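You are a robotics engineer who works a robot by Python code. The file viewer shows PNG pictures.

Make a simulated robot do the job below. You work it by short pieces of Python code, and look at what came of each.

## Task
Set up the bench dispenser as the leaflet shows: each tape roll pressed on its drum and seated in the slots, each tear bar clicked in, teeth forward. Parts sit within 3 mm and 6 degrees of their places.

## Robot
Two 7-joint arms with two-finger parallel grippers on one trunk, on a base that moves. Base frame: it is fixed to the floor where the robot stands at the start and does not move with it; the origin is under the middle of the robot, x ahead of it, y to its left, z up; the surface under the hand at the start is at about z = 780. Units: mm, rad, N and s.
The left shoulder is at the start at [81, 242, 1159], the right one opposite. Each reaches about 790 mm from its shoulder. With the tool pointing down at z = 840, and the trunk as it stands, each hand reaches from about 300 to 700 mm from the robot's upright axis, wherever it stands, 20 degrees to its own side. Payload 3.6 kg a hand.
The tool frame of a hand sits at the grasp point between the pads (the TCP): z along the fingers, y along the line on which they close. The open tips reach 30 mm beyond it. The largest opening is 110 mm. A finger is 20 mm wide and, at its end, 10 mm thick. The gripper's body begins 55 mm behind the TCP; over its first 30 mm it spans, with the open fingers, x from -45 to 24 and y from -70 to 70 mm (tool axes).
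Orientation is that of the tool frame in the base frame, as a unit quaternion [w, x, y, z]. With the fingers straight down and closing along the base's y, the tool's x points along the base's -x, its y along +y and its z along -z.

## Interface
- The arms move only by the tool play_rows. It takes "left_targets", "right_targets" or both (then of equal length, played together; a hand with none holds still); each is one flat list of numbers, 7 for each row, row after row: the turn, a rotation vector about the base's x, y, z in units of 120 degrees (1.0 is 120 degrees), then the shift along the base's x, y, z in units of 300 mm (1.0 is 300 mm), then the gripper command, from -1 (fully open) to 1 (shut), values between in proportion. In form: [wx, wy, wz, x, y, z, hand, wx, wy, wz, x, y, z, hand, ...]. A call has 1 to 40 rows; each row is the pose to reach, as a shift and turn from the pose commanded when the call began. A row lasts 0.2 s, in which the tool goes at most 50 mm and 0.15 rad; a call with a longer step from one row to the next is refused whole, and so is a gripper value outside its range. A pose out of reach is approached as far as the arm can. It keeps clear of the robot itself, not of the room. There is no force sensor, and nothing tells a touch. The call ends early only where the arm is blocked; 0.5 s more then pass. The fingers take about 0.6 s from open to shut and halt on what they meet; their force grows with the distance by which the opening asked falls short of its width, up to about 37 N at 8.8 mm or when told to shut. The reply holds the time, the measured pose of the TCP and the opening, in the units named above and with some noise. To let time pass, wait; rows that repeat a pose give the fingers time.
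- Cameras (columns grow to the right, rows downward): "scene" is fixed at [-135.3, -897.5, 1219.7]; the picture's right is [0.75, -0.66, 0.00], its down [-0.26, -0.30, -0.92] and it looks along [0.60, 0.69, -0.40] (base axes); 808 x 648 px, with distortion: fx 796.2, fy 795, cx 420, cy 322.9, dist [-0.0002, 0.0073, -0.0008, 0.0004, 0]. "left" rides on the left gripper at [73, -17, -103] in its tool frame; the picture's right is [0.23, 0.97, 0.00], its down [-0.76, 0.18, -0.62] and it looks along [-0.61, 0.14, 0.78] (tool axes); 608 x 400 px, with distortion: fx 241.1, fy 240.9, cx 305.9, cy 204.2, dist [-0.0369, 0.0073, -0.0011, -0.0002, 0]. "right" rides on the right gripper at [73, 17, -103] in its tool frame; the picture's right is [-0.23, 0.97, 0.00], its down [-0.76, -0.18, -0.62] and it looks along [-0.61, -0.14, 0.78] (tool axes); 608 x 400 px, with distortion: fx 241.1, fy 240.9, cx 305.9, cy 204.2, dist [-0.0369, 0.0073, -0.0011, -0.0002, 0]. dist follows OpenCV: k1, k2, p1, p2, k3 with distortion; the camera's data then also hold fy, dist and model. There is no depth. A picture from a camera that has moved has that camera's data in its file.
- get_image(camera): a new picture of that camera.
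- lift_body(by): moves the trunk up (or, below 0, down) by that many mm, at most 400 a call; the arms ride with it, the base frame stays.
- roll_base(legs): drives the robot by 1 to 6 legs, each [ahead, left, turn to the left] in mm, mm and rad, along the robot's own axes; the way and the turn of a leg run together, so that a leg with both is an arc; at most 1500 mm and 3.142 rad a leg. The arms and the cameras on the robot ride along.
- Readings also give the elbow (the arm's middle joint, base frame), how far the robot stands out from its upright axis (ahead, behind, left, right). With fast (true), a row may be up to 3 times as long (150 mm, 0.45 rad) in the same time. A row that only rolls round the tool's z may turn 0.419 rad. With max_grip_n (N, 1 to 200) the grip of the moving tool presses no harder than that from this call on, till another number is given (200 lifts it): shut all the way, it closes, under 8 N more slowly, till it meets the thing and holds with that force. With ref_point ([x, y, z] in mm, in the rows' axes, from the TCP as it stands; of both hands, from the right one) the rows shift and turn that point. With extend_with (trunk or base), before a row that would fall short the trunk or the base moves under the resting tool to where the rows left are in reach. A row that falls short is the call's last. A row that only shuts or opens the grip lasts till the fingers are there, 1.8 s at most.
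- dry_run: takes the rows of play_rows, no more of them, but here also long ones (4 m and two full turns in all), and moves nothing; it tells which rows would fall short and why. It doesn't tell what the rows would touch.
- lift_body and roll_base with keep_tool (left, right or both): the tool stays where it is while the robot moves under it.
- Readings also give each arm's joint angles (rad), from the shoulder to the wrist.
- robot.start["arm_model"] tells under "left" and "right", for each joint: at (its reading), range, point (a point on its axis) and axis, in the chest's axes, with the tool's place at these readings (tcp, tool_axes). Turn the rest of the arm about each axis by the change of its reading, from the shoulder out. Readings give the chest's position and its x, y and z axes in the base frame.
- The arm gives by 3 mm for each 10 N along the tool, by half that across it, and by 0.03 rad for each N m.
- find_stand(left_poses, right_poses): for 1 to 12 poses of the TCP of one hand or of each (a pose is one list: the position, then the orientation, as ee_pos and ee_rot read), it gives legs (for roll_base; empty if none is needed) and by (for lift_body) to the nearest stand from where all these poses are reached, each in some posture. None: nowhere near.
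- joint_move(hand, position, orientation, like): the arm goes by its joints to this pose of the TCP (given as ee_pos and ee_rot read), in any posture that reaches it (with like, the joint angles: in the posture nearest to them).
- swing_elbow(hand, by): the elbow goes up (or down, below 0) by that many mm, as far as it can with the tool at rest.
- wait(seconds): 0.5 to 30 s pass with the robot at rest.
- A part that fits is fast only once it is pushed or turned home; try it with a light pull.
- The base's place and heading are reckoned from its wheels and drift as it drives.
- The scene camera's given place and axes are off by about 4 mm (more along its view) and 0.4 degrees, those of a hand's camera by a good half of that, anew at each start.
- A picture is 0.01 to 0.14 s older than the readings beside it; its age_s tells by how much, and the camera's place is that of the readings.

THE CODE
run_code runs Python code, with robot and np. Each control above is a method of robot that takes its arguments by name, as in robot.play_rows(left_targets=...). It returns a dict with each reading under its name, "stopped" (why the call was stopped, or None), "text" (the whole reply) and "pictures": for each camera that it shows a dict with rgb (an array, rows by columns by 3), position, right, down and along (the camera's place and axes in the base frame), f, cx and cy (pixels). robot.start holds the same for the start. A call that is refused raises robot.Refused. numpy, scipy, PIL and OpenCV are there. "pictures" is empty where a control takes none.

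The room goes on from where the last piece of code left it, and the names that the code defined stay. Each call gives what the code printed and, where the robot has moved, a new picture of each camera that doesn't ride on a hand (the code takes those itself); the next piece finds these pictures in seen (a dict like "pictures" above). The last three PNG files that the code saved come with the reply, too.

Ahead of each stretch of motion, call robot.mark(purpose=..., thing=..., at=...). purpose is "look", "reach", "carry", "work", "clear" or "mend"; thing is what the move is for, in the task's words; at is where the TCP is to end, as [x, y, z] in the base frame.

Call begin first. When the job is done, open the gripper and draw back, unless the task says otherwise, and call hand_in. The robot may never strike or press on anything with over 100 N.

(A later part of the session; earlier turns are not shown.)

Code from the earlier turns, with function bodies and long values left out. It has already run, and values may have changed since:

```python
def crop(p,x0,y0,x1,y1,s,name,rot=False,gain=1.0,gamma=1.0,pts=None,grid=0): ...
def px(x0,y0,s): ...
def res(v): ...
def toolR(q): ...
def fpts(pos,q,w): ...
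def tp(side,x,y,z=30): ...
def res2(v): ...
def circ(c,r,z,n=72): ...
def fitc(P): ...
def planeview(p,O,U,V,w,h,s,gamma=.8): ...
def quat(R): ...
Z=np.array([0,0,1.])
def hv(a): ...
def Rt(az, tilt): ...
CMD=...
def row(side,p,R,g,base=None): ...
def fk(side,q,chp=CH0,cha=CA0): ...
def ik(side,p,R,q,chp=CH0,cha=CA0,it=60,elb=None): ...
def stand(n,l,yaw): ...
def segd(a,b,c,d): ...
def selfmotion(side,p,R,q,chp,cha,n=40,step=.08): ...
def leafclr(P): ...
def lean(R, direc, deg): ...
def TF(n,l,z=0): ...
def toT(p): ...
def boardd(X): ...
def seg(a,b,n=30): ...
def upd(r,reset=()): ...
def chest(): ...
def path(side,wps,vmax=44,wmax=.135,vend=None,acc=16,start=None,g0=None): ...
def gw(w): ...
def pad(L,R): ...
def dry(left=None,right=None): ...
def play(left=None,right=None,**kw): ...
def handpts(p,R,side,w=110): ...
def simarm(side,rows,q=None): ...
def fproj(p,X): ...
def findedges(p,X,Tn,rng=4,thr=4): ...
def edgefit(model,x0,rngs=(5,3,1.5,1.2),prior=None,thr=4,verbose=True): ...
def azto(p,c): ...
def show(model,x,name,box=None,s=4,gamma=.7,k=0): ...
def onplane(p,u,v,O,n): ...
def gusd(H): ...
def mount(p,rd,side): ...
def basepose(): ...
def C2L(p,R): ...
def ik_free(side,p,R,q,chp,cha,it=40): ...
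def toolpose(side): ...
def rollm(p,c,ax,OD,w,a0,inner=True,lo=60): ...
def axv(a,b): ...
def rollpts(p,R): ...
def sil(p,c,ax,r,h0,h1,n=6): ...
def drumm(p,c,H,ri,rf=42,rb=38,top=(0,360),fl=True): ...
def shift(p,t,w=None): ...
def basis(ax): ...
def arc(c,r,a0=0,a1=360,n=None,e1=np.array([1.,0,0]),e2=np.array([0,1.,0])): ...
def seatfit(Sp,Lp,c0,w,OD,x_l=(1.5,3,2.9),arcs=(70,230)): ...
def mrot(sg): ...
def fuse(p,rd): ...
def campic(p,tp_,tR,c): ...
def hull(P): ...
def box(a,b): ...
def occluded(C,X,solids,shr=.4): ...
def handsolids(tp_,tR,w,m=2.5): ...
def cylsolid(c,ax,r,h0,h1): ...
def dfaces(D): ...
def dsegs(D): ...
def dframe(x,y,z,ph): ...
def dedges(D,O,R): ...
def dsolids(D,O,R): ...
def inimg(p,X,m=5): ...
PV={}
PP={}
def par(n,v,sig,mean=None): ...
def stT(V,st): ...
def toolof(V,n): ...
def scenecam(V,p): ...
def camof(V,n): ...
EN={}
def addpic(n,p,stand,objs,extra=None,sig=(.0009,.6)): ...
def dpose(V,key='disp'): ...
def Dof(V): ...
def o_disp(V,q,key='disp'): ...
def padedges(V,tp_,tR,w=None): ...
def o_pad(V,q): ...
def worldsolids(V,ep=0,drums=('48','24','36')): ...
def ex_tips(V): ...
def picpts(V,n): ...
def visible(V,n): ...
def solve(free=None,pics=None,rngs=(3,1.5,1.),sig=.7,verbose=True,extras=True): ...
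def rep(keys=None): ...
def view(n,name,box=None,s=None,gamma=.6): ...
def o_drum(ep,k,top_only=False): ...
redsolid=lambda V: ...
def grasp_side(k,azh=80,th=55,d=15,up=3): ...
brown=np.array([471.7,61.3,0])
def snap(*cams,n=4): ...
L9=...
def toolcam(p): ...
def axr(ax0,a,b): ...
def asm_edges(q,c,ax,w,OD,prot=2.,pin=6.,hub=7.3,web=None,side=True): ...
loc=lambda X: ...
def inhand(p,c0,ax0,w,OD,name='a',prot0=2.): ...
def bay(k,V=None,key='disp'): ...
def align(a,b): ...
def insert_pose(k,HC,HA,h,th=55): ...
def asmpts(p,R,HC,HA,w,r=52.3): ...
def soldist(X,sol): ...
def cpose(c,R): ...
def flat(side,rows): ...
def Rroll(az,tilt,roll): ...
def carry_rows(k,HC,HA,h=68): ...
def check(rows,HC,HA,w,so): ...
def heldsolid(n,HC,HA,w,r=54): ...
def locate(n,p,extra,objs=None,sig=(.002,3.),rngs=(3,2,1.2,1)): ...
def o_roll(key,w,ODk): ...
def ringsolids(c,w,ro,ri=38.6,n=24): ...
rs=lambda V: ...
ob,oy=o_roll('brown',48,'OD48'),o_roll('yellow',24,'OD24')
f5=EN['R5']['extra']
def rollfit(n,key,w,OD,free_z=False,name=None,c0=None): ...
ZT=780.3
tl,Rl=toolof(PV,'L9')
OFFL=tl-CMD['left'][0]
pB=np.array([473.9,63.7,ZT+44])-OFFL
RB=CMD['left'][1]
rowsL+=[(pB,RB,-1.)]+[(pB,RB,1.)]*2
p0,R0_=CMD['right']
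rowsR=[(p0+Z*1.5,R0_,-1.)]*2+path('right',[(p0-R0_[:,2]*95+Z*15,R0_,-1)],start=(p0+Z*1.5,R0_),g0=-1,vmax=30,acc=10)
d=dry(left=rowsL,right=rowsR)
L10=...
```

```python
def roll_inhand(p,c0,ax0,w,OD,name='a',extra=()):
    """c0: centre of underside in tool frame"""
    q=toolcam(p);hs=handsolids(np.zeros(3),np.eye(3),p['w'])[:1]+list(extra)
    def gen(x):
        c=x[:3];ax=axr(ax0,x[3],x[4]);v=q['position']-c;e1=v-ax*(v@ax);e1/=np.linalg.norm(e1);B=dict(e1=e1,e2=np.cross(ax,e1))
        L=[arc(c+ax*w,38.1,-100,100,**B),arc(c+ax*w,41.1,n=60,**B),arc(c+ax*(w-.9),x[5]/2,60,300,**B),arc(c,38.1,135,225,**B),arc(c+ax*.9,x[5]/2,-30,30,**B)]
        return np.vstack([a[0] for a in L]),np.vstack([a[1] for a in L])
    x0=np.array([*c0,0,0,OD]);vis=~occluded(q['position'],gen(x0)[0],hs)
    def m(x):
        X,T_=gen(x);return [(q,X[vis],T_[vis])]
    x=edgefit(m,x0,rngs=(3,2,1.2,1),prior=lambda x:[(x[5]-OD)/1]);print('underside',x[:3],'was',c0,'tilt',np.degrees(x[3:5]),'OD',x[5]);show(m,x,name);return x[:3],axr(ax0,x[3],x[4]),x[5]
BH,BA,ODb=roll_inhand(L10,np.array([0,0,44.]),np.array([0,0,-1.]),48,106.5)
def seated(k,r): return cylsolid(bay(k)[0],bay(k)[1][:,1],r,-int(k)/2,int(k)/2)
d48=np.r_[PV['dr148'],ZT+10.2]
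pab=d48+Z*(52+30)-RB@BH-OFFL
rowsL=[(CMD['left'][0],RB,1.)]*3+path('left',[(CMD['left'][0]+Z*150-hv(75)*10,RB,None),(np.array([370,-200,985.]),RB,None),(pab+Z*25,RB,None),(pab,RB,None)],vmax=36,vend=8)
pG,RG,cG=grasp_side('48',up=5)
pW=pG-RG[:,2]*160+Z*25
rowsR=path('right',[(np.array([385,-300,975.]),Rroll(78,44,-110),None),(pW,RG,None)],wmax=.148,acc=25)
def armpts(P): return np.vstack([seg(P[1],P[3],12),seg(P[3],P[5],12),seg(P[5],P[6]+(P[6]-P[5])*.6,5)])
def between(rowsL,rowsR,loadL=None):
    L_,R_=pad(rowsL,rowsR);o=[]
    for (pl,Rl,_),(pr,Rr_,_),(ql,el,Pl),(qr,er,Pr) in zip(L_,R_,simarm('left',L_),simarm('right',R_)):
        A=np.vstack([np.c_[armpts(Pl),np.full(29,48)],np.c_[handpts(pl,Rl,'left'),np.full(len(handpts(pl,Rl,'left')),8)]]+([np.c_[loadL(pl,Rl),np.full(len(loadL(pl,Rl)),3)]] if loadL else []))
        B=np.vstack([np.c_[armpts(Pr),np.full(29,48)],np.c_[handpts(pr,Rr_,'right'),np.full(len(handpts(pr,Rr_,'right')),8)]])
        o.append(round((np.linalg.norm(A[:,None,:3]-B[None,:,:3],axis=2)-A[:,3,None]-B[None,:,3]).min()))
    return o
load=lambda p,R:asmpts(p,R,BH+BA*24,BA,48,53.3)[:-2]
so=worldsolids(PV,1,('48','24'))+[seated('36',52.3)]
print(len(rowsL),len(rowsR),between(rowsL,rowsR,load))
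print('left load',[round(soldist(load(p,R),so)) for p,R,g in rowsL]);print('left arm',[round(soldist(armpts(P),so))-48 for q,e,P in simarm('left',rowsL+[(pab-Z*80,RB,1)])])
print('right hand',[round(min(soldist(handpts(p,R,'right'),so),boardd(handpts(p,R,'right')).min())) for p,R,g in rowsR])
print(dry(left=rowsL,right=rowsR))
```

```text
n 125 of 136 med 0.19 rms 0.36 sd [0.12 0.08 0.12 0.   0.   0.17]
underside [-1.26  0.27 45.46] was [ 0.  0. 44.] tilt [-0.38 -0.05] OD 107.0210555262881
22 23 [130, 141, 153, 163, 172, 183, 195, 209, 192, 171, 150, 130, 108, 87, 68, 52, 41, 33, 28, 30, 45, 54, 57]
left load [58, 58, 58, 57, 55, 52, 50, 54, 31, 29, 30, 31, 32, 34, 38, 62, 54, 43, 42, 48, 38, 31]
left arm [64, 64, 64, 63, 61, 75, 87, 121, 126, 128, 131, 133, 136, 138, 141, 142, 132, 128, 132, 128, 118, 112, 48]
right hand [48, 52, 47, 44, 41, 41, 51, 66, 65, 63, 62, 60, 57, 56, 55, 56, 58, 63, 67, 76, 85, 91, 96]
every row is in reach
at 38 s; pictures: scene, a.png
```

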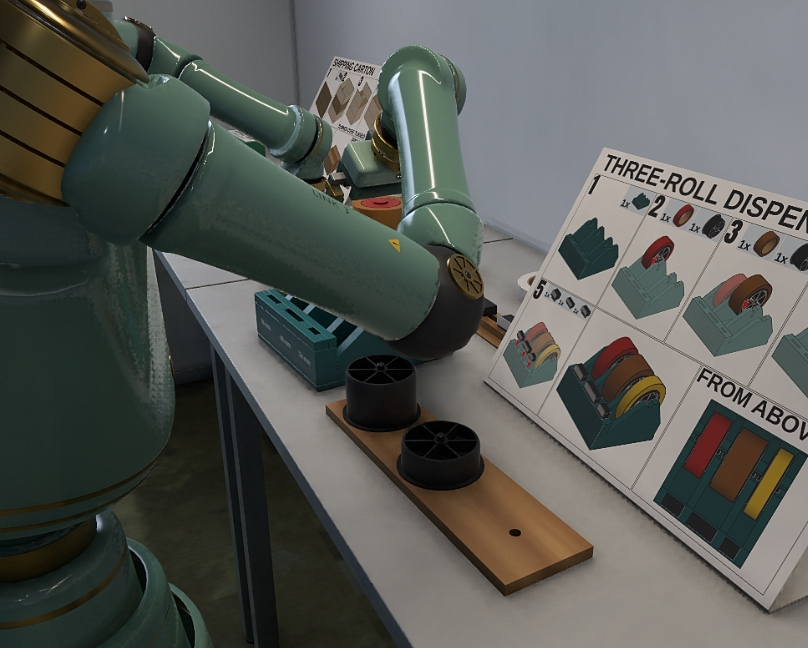

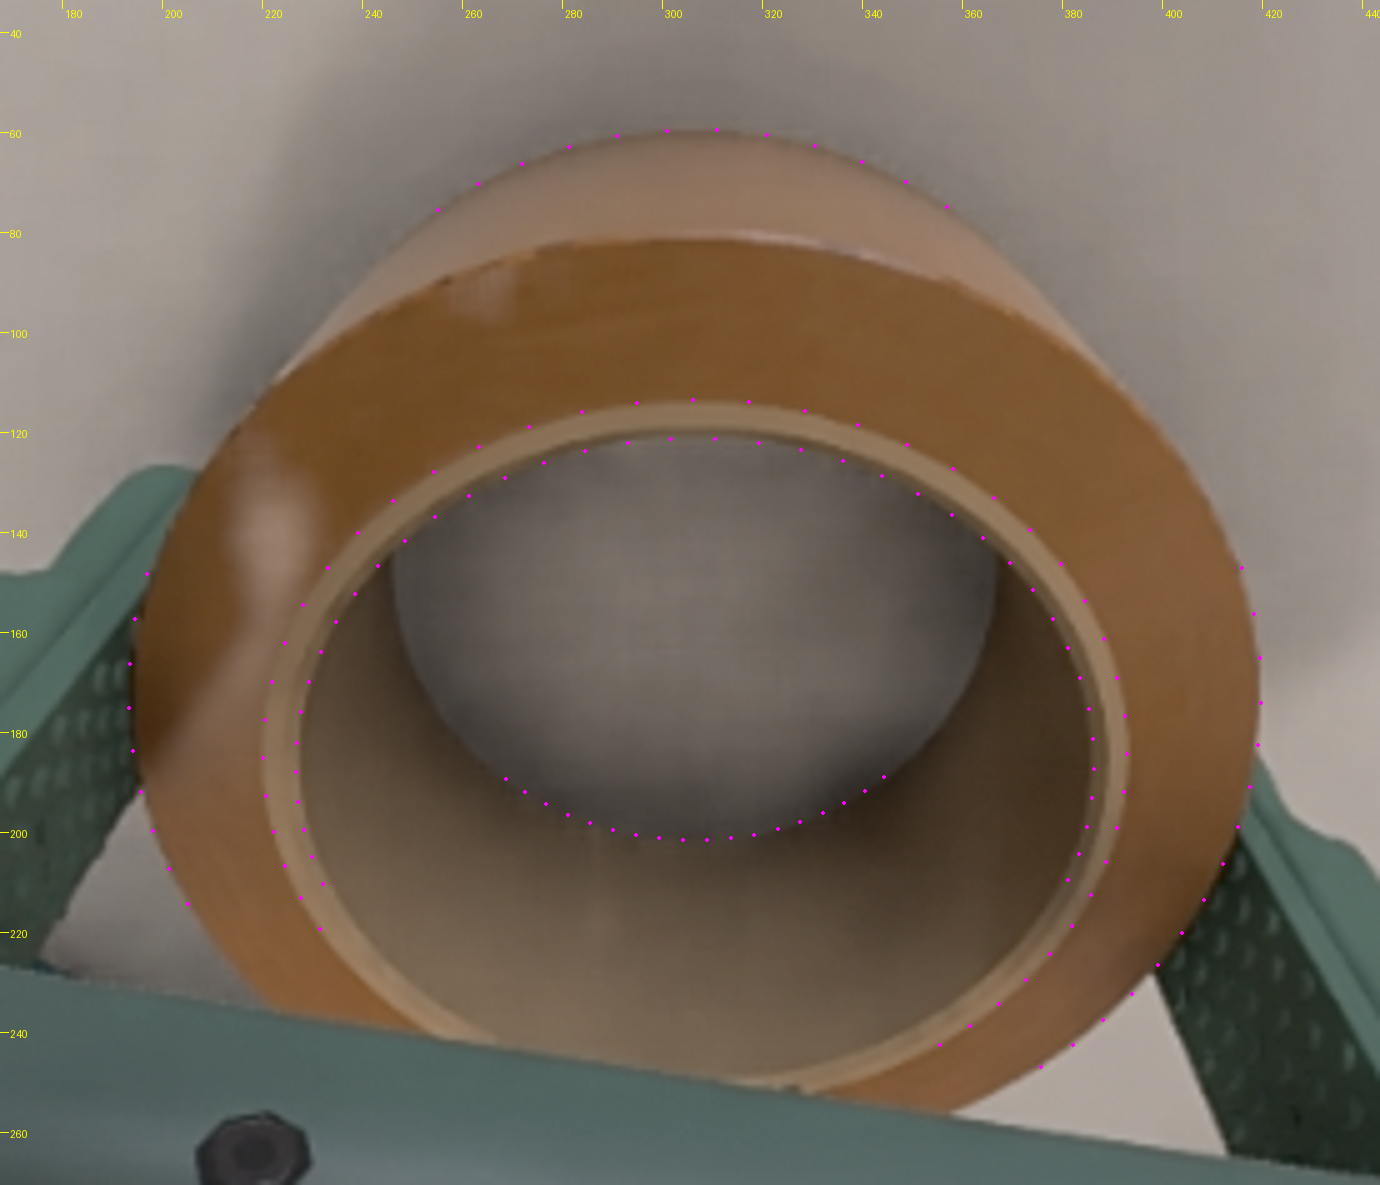

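```python
rowsL=[(CMD['left'][0],RB,1.)]+path('left',[(CMD['left'][0]+Z*150-hv(75)*10,RB,None),(np.array([370,-200,985.]),RB,None),(pab+Z*25,RB,None),(pab,RB,None)],vmax=31,vend=8)
pW=pG-RG[:,2]*170+Z*20
rowsR=path('right',[(np.array([345,-400,975.]),Rroll(78,46,-95),None),(pW,RG,None)],wmax=.148,acc=25)
b=between(rowsL,rowsR,load);print(len(rowsL),len(rowsR),b)
print('right hand',[round(min(soldist(handpts(p,R,'right'),so),boardd(handpts(p,R,'right')).min())) for p,R,g in rowsR])
d=dry(left=rowsL,right=rowsR);print(d)
if 'every row' in d and min(b)>40:
    robot.mark(purpose='carry',thing='brown tape roll',at=[float(a) for a in pab-Z*80])
    r=play(left=rowsL,right=rowsR)
    R9,L11,S6=snap('right','left','scene');crop(R9,0,0,608,400,2,'a',gamma=.7);crop(L11,0,0,608,400,2,'b')
```

```text
22 23 [134, 150, 166, 183, 200, 220, 227, 219, 211, 201, 189, 175, 155, 134, 113, 93, 79, 66, 54, 50, 59, 64, 63]
right hand [50, 51, 46, 42, 45, 62, 65, 64, 63, 63, 67, 70, 74, 78, 80, 82, 83, 86, 89, 92, 93, 95, 97]
every row is in reach
left t 42.4 pos [ 321.5 -305.1  919. ] err [-0.39 -0.7   0.73] rot err deg [-0.16 -0.02 -0.05] w 105.5 q [1.808, 0.04, -1.787, 1.852, 2.053, -1.606, 1.258] elb [434.0, -42.9, 1173.9]
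right t 42.4 pos [ 297.  -453.6  947.6] err [-0.04  0.98 -0.01] rot err deg [-0.13 -0.11 -0.13] w 110.0 q [0.733, 1.25, -0.764, 2.103, 2.456, -1.251, 2.297] elb [0.8, -706.4, 1070.4]
at 42 s; pictures: scene, a.png, b.png
```

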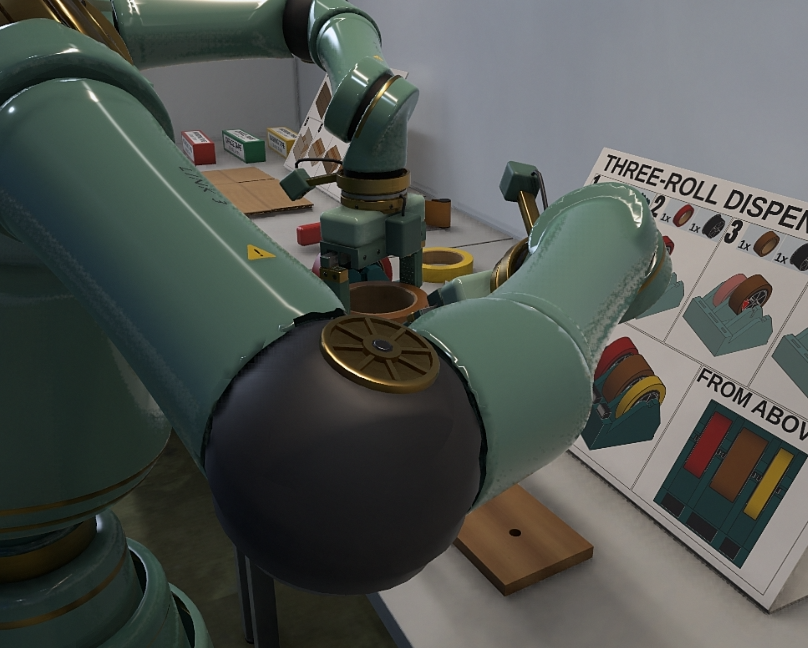

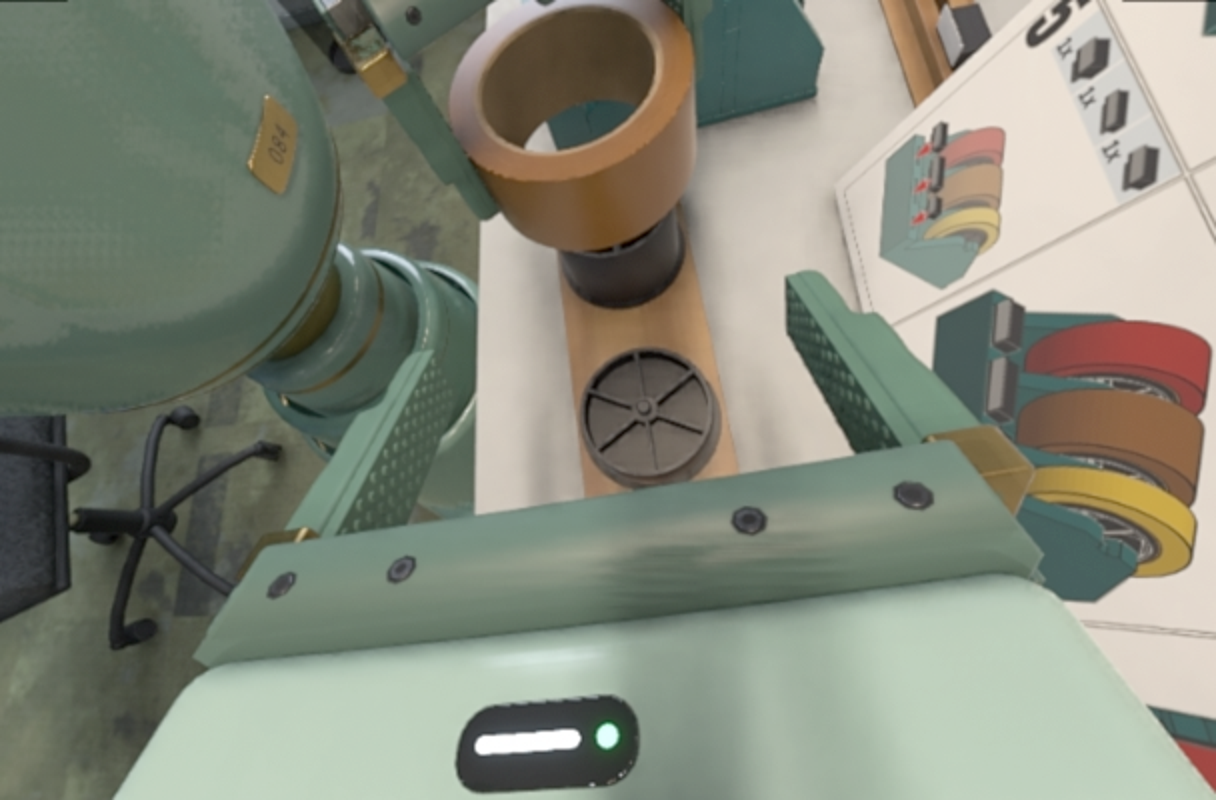

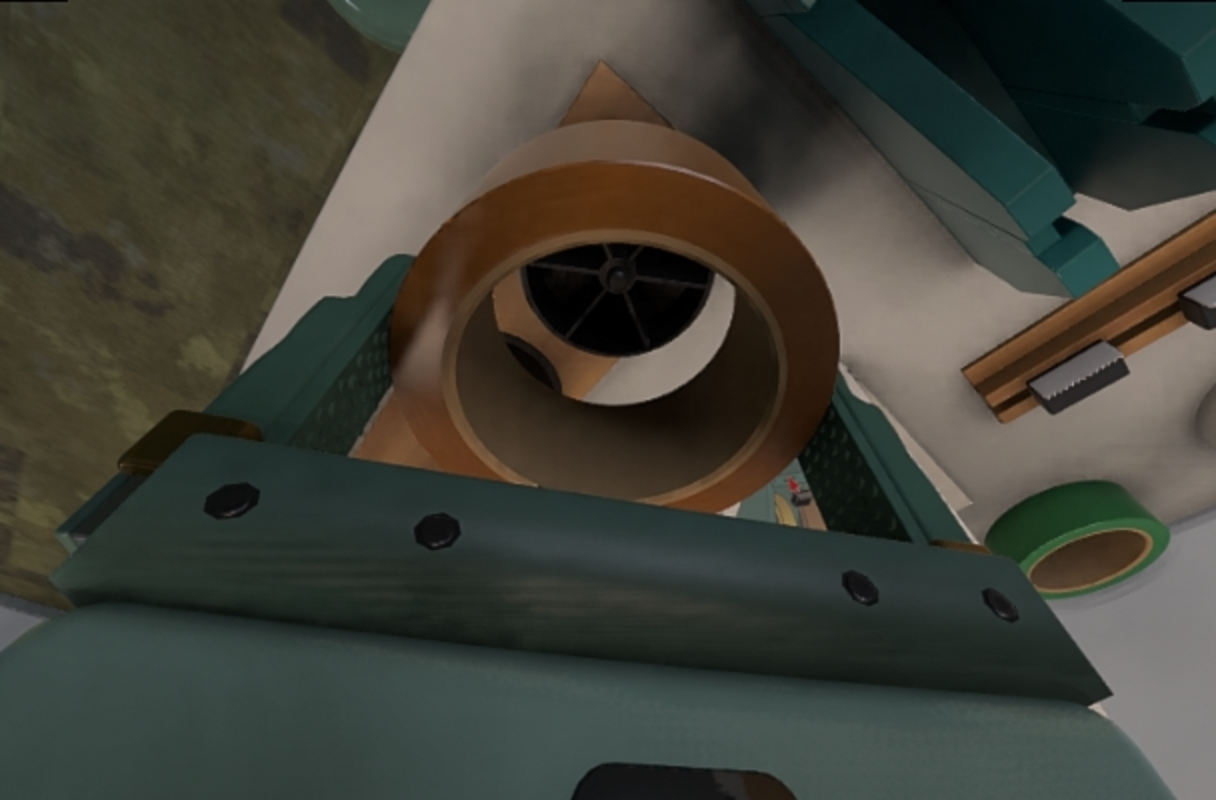

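```python
BH,BA,ODb=roll_inhand(L11,BH,BA,48,107,'c')
def press_offset(Lp,Rp,k,BH,BA,OD,rvis=(-60,60)):
    w=int(k);ql=campic(Lp,Lp['tp'],Lp['tR'],PV['cal_left']);qr=campic(Rp,Rp['tp'],Rp['tR'],PV['cal_right'])
    cr=Lp['tp']+Lp['tR']@BH;ax=Lp['tR']@BA
    rs_=ringsolids(cr,w,OD/2,37.)
    def gen(x):
        dc=np.array([x[0],x[1],x[2]]);aL=azto(ql,dc);Q=shift(qr,x[3:6]);aR=azto(qr,dc)
        return [(ql,*arc(dc+Z*(w+4),7,n=20)),(ql,*arc(dc+Z*(w+4),35.8,aL+100,aL+260)),
          (Q,*arc(dc,42,aR-70,aR+70)),(Q,*sil(Q,dc,Z,37.45,8,w-6)),(Q,*arc(cr+ax*w,38.1,n=60)),(Q,*arc(cr+ax*.9,OD/2,aR+rvis[0],aR+rvis[1])),(Q,*arc(cr,38.1,aR+150,aR+210))]
    x0=np.array([*PV['dr1'+k],ZT+10.2,0,0,0]);G=gen(x0)
    so=[ringsolids(cr+Z*.8,w-.8,OD/2-1,39)+handsolids(Lp['tp'],Lp['tR'],Lp['w'],1),rs_+handsolids(Lp['tp'],Lp['tR'],Lp['w'],1)]
    vis=[inimg(q,X)&~occluded(q['position'],X,so[i<4]) for i,(q,X,_) in enumerate(G)]
    m=lambda x:[(q,X[v],T_[v]) for (q,X,T_),v in zip(gen(x),vis) if v.any()]
    x=edgefit(m,x0,rngs=(3,2,1.2,1),prior=lambda x:[(x[2]-ZT-10.2)/.8,x[3]/1.2,x[4]/1.2,x[5]/1.2])
    print('drum',x,'roll underside',cr,'offset',cr-x[:3],'tilt',np.degrees(ax[:2]));show(m,x,'a');show(m,x,'b',k=1);return cr-x[:3],ax
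off,ax=press_offset(L11,R9,'48',BH,BA,107)
```

```text
n 127 of 136 med 0.23 rms 0.37 sd [0.11 0.09 0.12 0.   0.   0.19]
underside [-1.37  0.33 45.46] was [-1.26  0.27 45.46] tilt [-0.1  -0.05] OD 107.02895616274473
n 167 of 184 med 0.14 rms 0.3 sd [0.1  0.12 0.22 0.08 0.28 0.22]
drum [ 324.15 -307.09  789.86    1.05   -3.77    1.28] roll underside [ 322.05 -306.26  872.85] offset [-2.1   0.84 82.99] tilt [-0.23  0.63]
at 42 s; pictures: c.png, a.png, b.png
```

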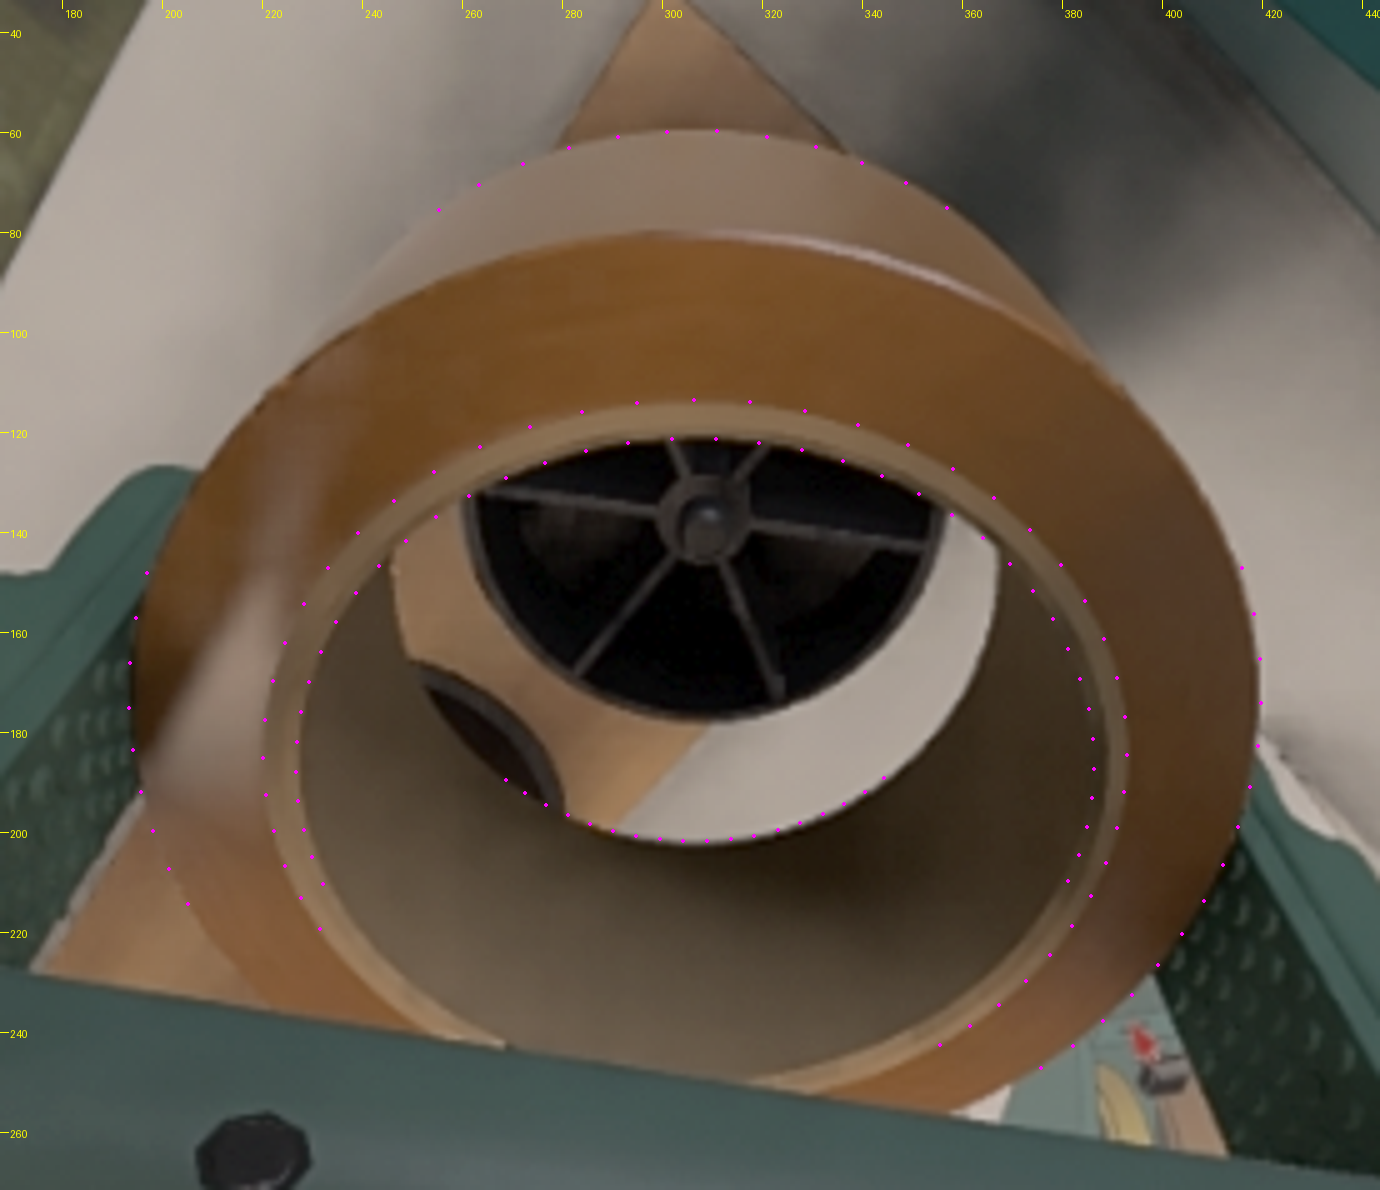

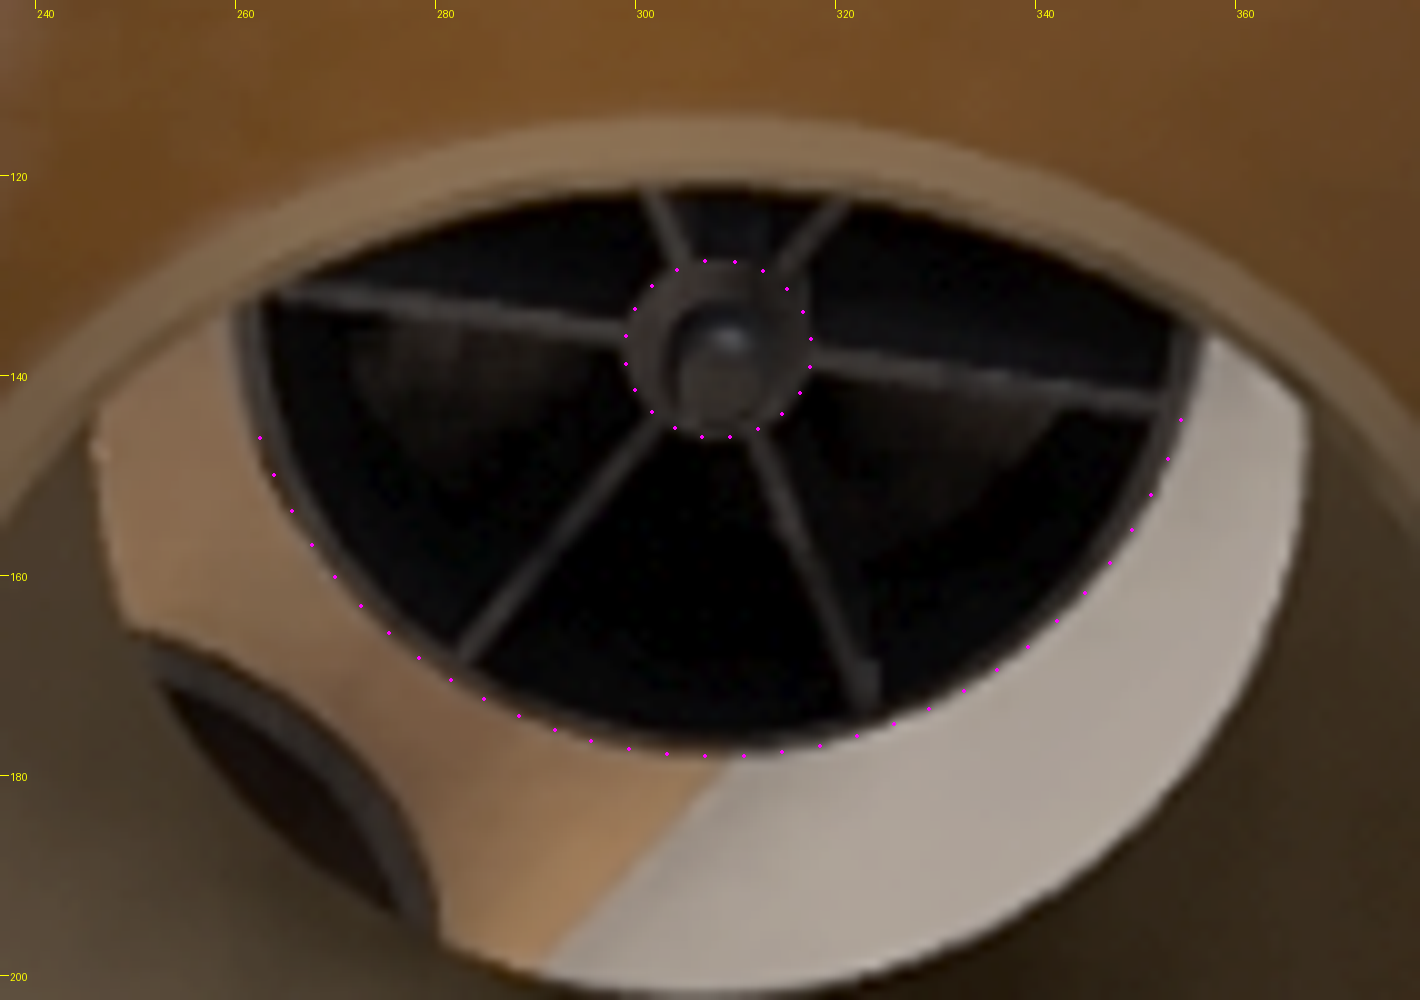

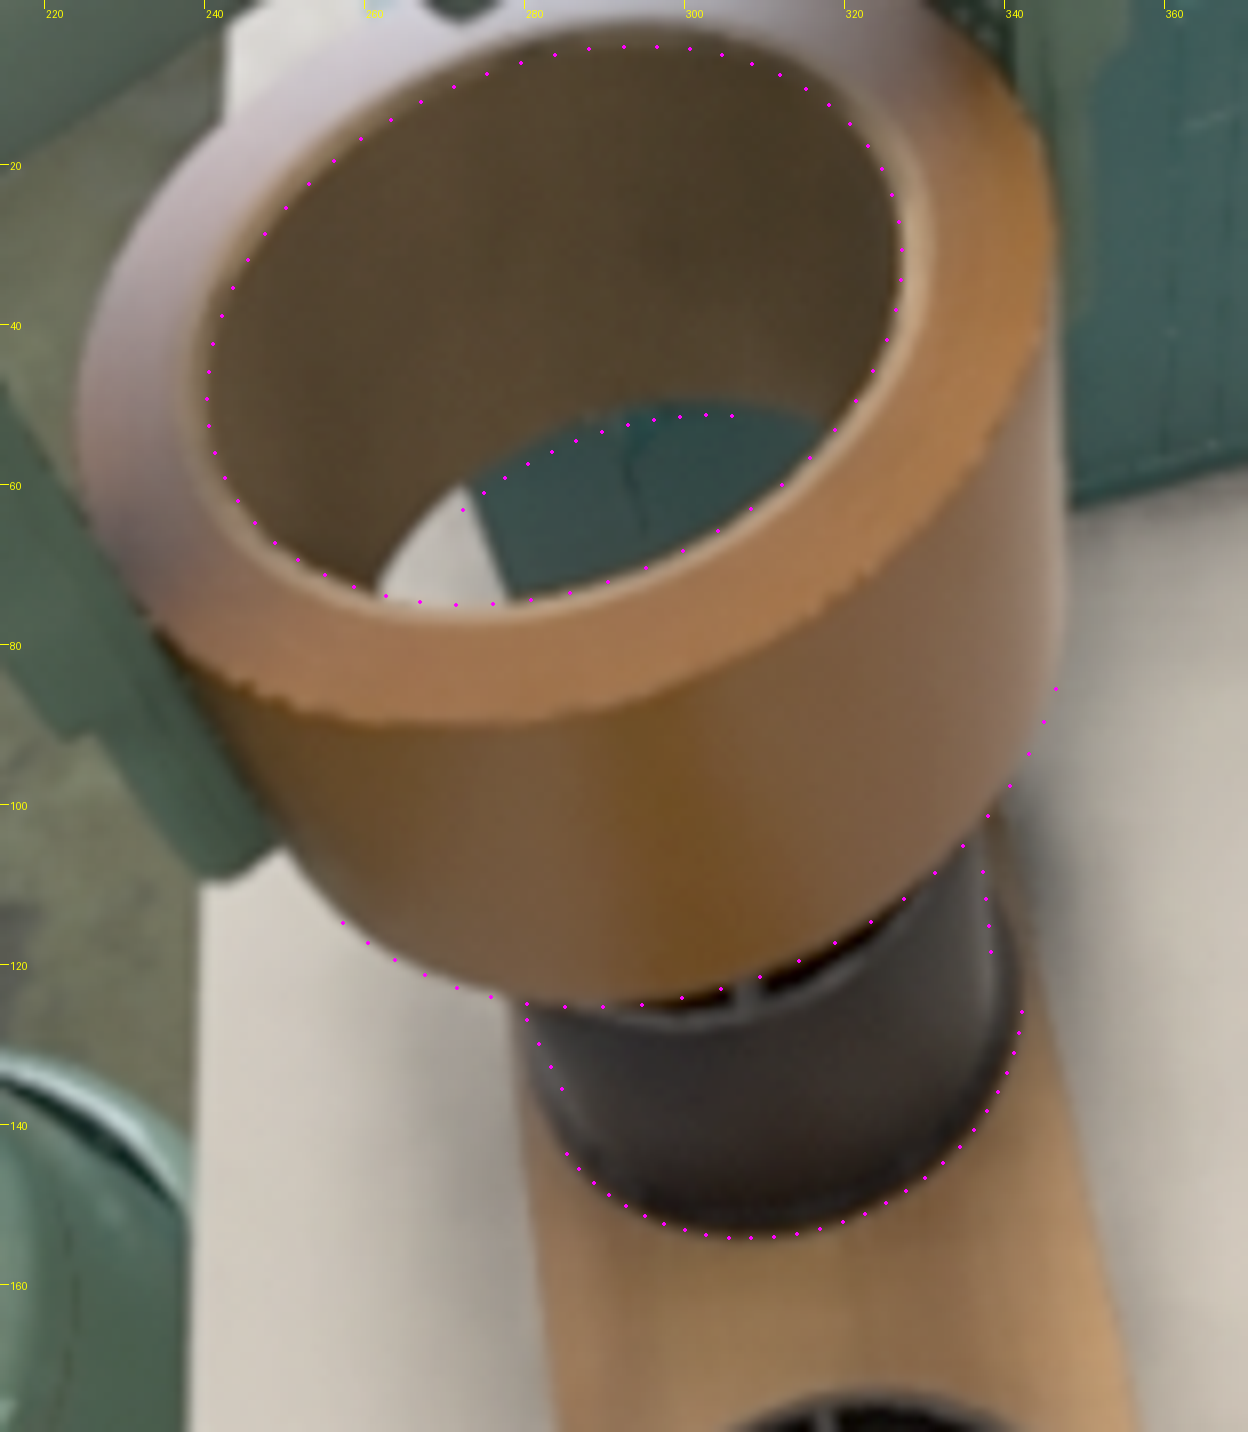

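```python
p0=CMD['left'][0]-np.array([off[0],off[1],0]);dz=off[2]-2
robot.mark(purpose='work',thing='brown tape roll on its drum',at=[float(a) for a in p0-Z*dz])
rows=path('left',[(p0-Z*16,RB,None),(p0-Z*(dz+6.5),RB,None)],vmax=14,acc=8,vend=3)
r=play(left=rows)
R10,L12=snap('right','left');crop(R10,150,0,480,260,5,'b',gamma=.7)
H2,A2=inhand(L12,BH+BA*24,BA,48,107,'a')
```

```text
left t 44.5 pos [ 323.1 -304.8  838.3] err [-0.89  0.44  7.52] rot err deg [-0.23 -0.11 -0.05] w 105.5 q [1.63, 0.017, -1.888, 1.761, 1.836, -1.52, 1.208] elb [431.1, -54.1, 1117.8]
n 35 of 58 med 0.25 rms 0.39 sd [0.2  0.08 0.15]
n 135 of 160 med 0.09 rms 0.22 sd [0.12 0.04 0.11 0.   0.   0.21 0.11 0.2  0.09 0.51]
centre [-0.72  0.21 21.05] stage1 [-1.49  0.3  21.65] was [-1.16  0.29 21.46] tilt [0.71 0.16] OD,prot,pin,hub,web [106.68   2.05   5.35   6.96   0.31]
at 44 s; pictures: scene, b.png, a.png
```

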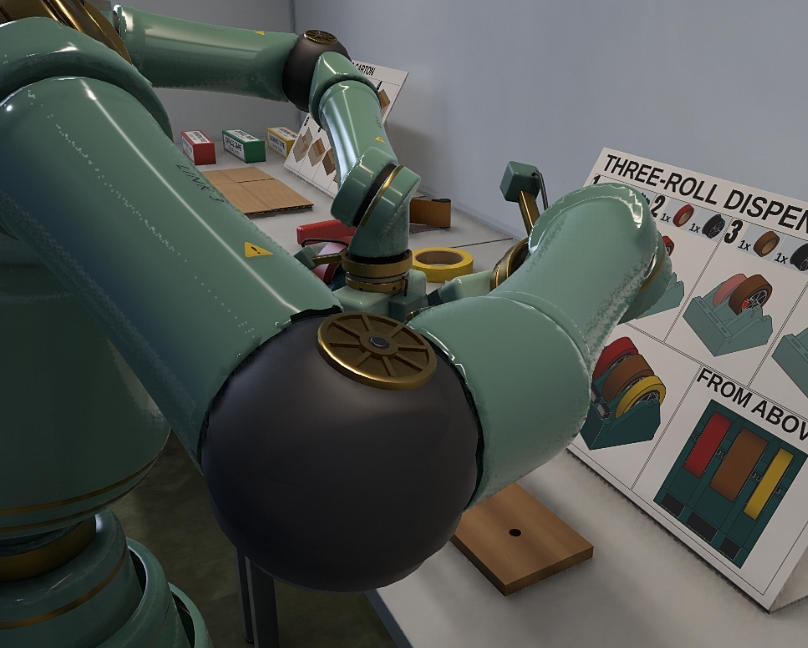

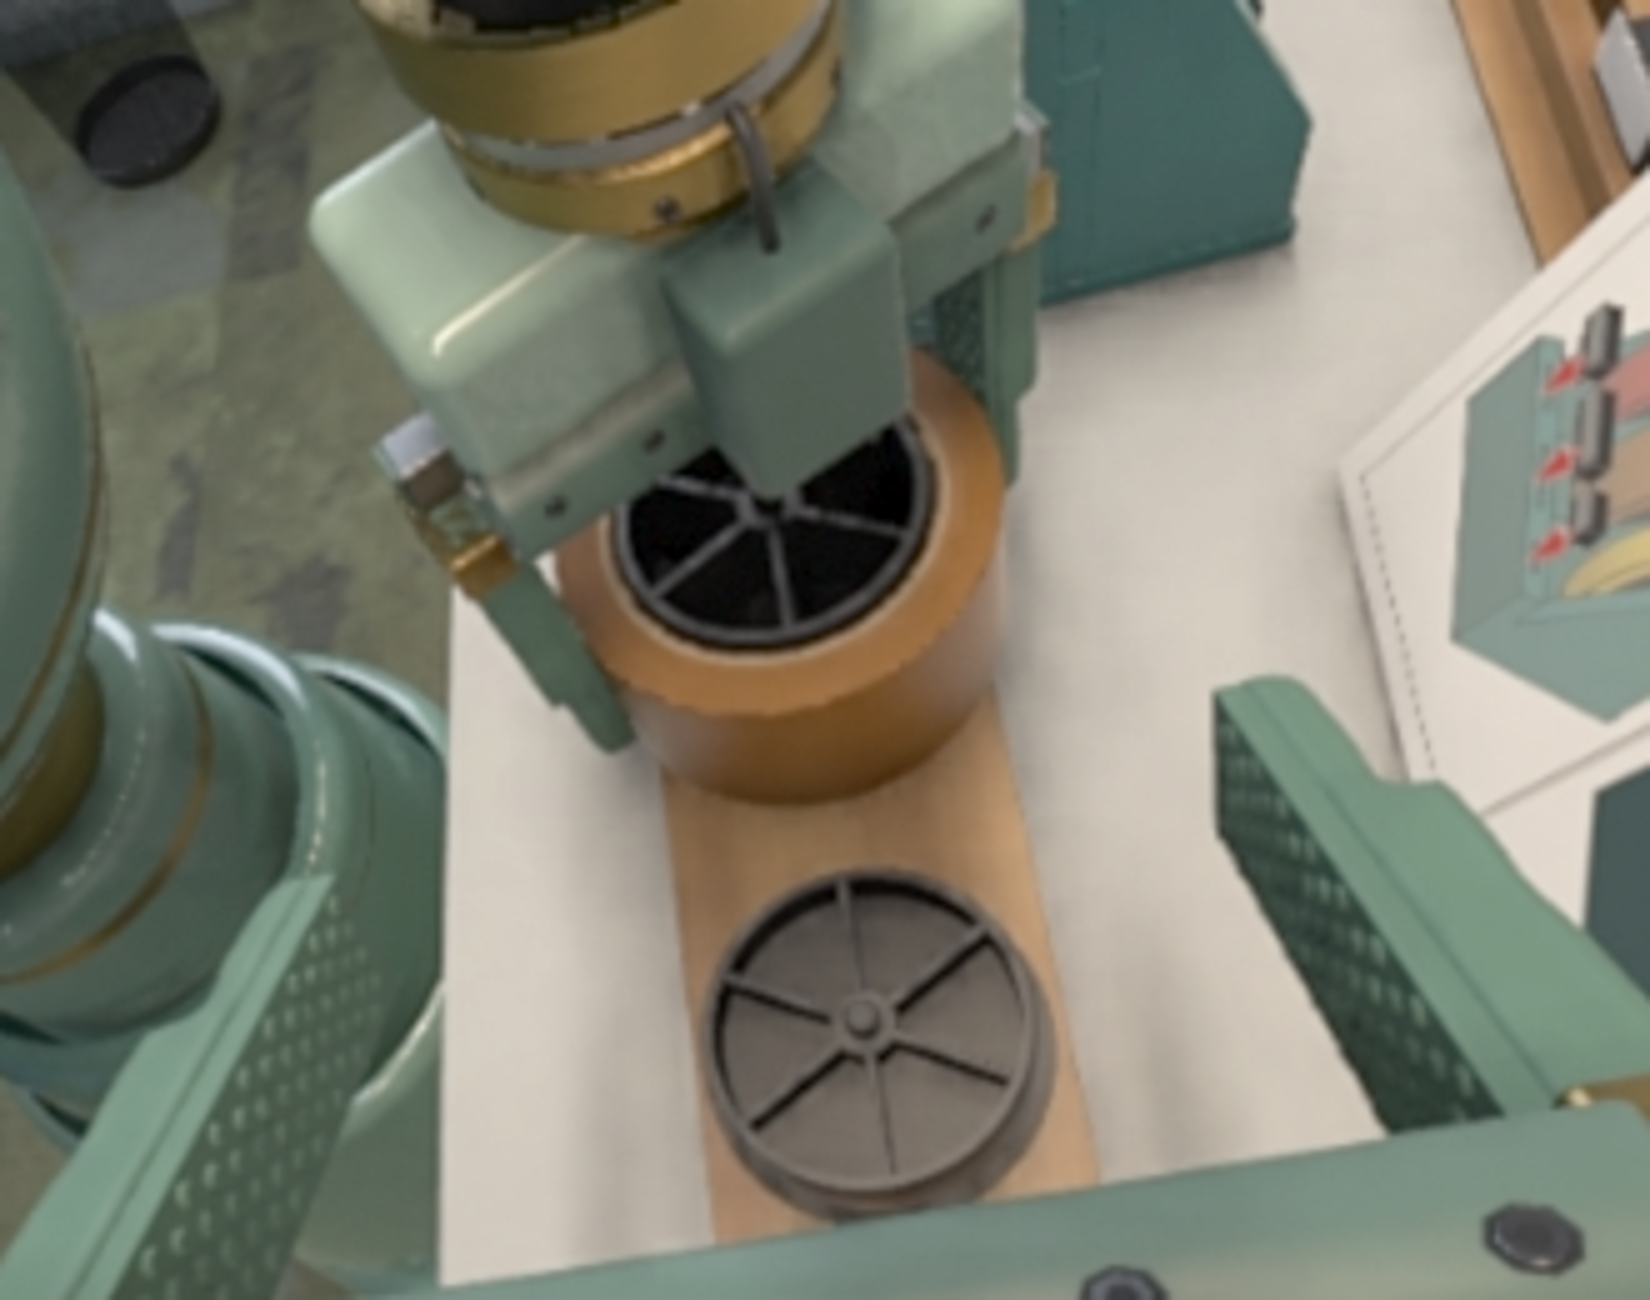

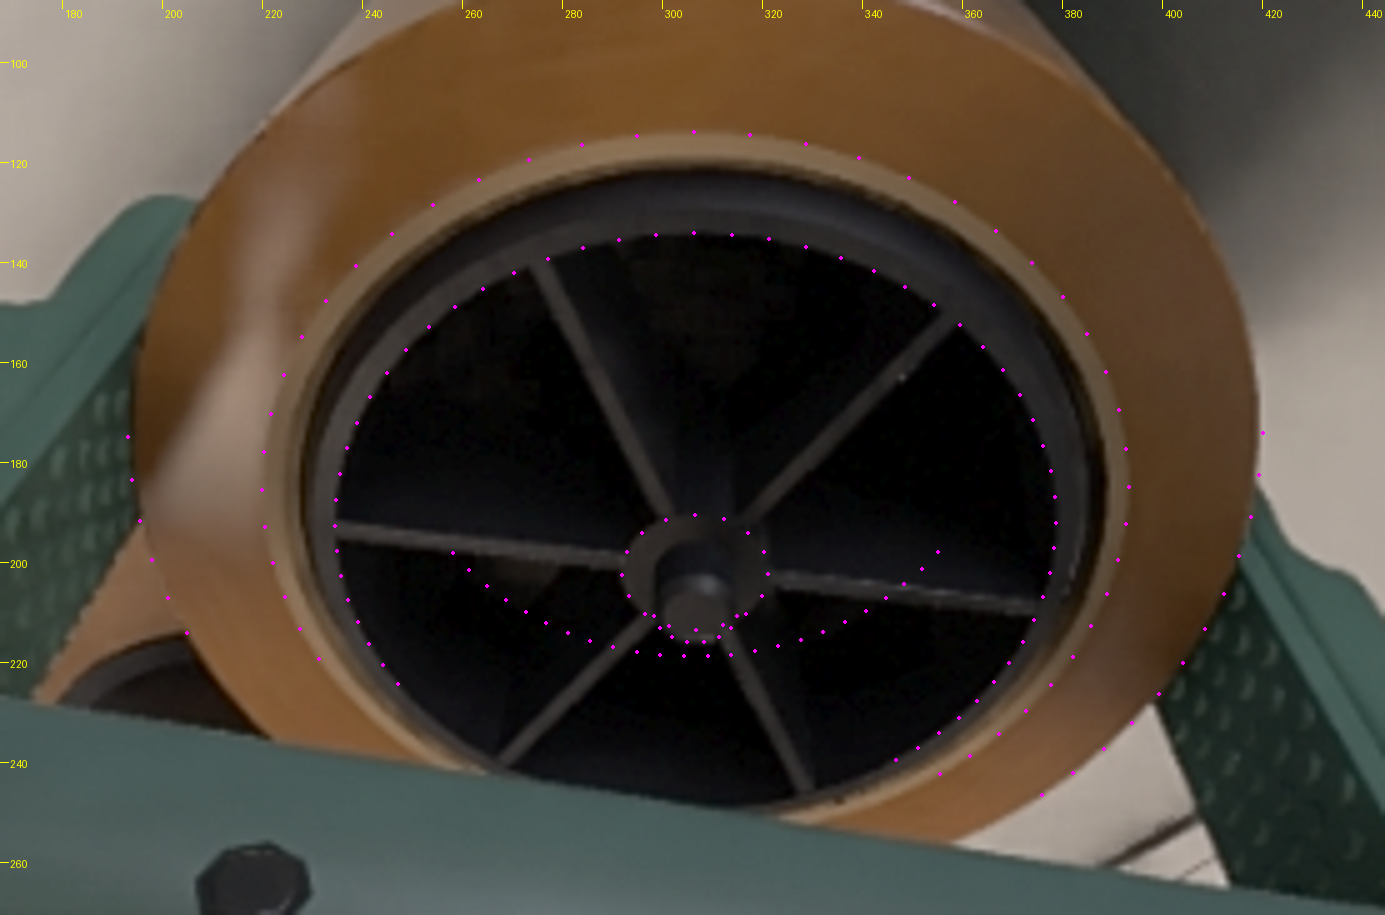

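```python
PV['dr148']=np.array([323.4,-305.3])
yel=np.array([691.8,11.5,0]);RY=Rt(-135,0);pYh=yel+hv(135)*46.8+Z*880
p0=CMD['left'][0]
rowsL=[(p0+Z*5,RB,1.),(p0+Z*7.5,RB,-1.),(p0+Z*7.5,RB,-1.)]
rowsL+=path('left',[(p0+Z*115,RB,-1),(np.array([470,-130,985.]),Rt(-100,0),gw(90)),(pYh+Z*45-hv(45)*30,RY,gw(46)),(pYh,RY,gw(46))],start=rowsL[-1][:2],g0=-1)
pG,RG,cG=grasp_side('48',up=5,d=17)
pN=pG-RG[:,2]*62
rowsR=[(*CMD['right'],-1.)]*9+path('right',[(pN,RG,None)],vmax=22,acc=8)
b=between(rowsL,rowsR);print(len(rowsL),len(rowsR),b)
so=worldsolids(PV,1,('24',))+[seated('36',52.3)]
print('left hand',[round(soldist(handpts(p,R,'left',(1-g)*55),so)) for p,R,g in rowsL]);print('left arm',[round(soldist(armpts(P),so))-48 for q,e,P in simarm('left',rowsL)])
print('right at grasp',soldist(handpts(pG,RG,'right'),so),soldist((pG+np.array([[-45,y,z] for y in(-25,0,25) for z in(-55,-70,-90,-108)])@RG.T),so))
d=dry(left=rowsL,right=rowsR);print(d)
if 'every row' in d and min(b)>35:
    robot.mark(purpose='clear',thing='brown tape roll',at=[float(a) for a in pYh])
    r=play(left=rowsL,right=rowsR)
    R11,L13=snap('right','left');crop(R11,0,0,608,400,2,'a',gamma=.7);crop(L13,0,0,608,400,2,'b')
```

```text
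19 17 [55, 56, 56, 55, 55, 68, 99, 144, 185, 220, 254, 283, 307, 332, 358, 385, 387, 387, 387]
left hand [45, 45, 45, 45, 57, 57, 49, 56, 64, 68, 52, 46, 37, 37, 56, 88, 104, 119, 118]
left arm [46, 47, 47, 60, 85, 120, 133, 116, 120, 123, 132, 134, 127, 128, 130, 135, 141, 131, 126]
right at grasp 16.657840054366943 8.054193509101196
every row is in reach
left t 48.7 pos [659.   41.9 881. ] err [ 0.29 -2.69  1.  ] rot err deg [ 0.23  0.34 -0.08] w 45.9 q [1.456, 0.822, -1.36, 1.208, 1.962, -1.819, -1.133] elb [413.9, 193.8, 1097.2]
right t 48.7 pos [ 312.4 -368.9  867.2] err [0.24 0.13 0.39] rot err deg [-0.02 -0.09 -0.02] w 110.0 q [0.66, 0.972, -0.901, 2.084, 2.042, -1.103, 2.403] elb [36.5, -673.1, 996.0]
at 49 s; pictures: scene, a.png, b.png
```

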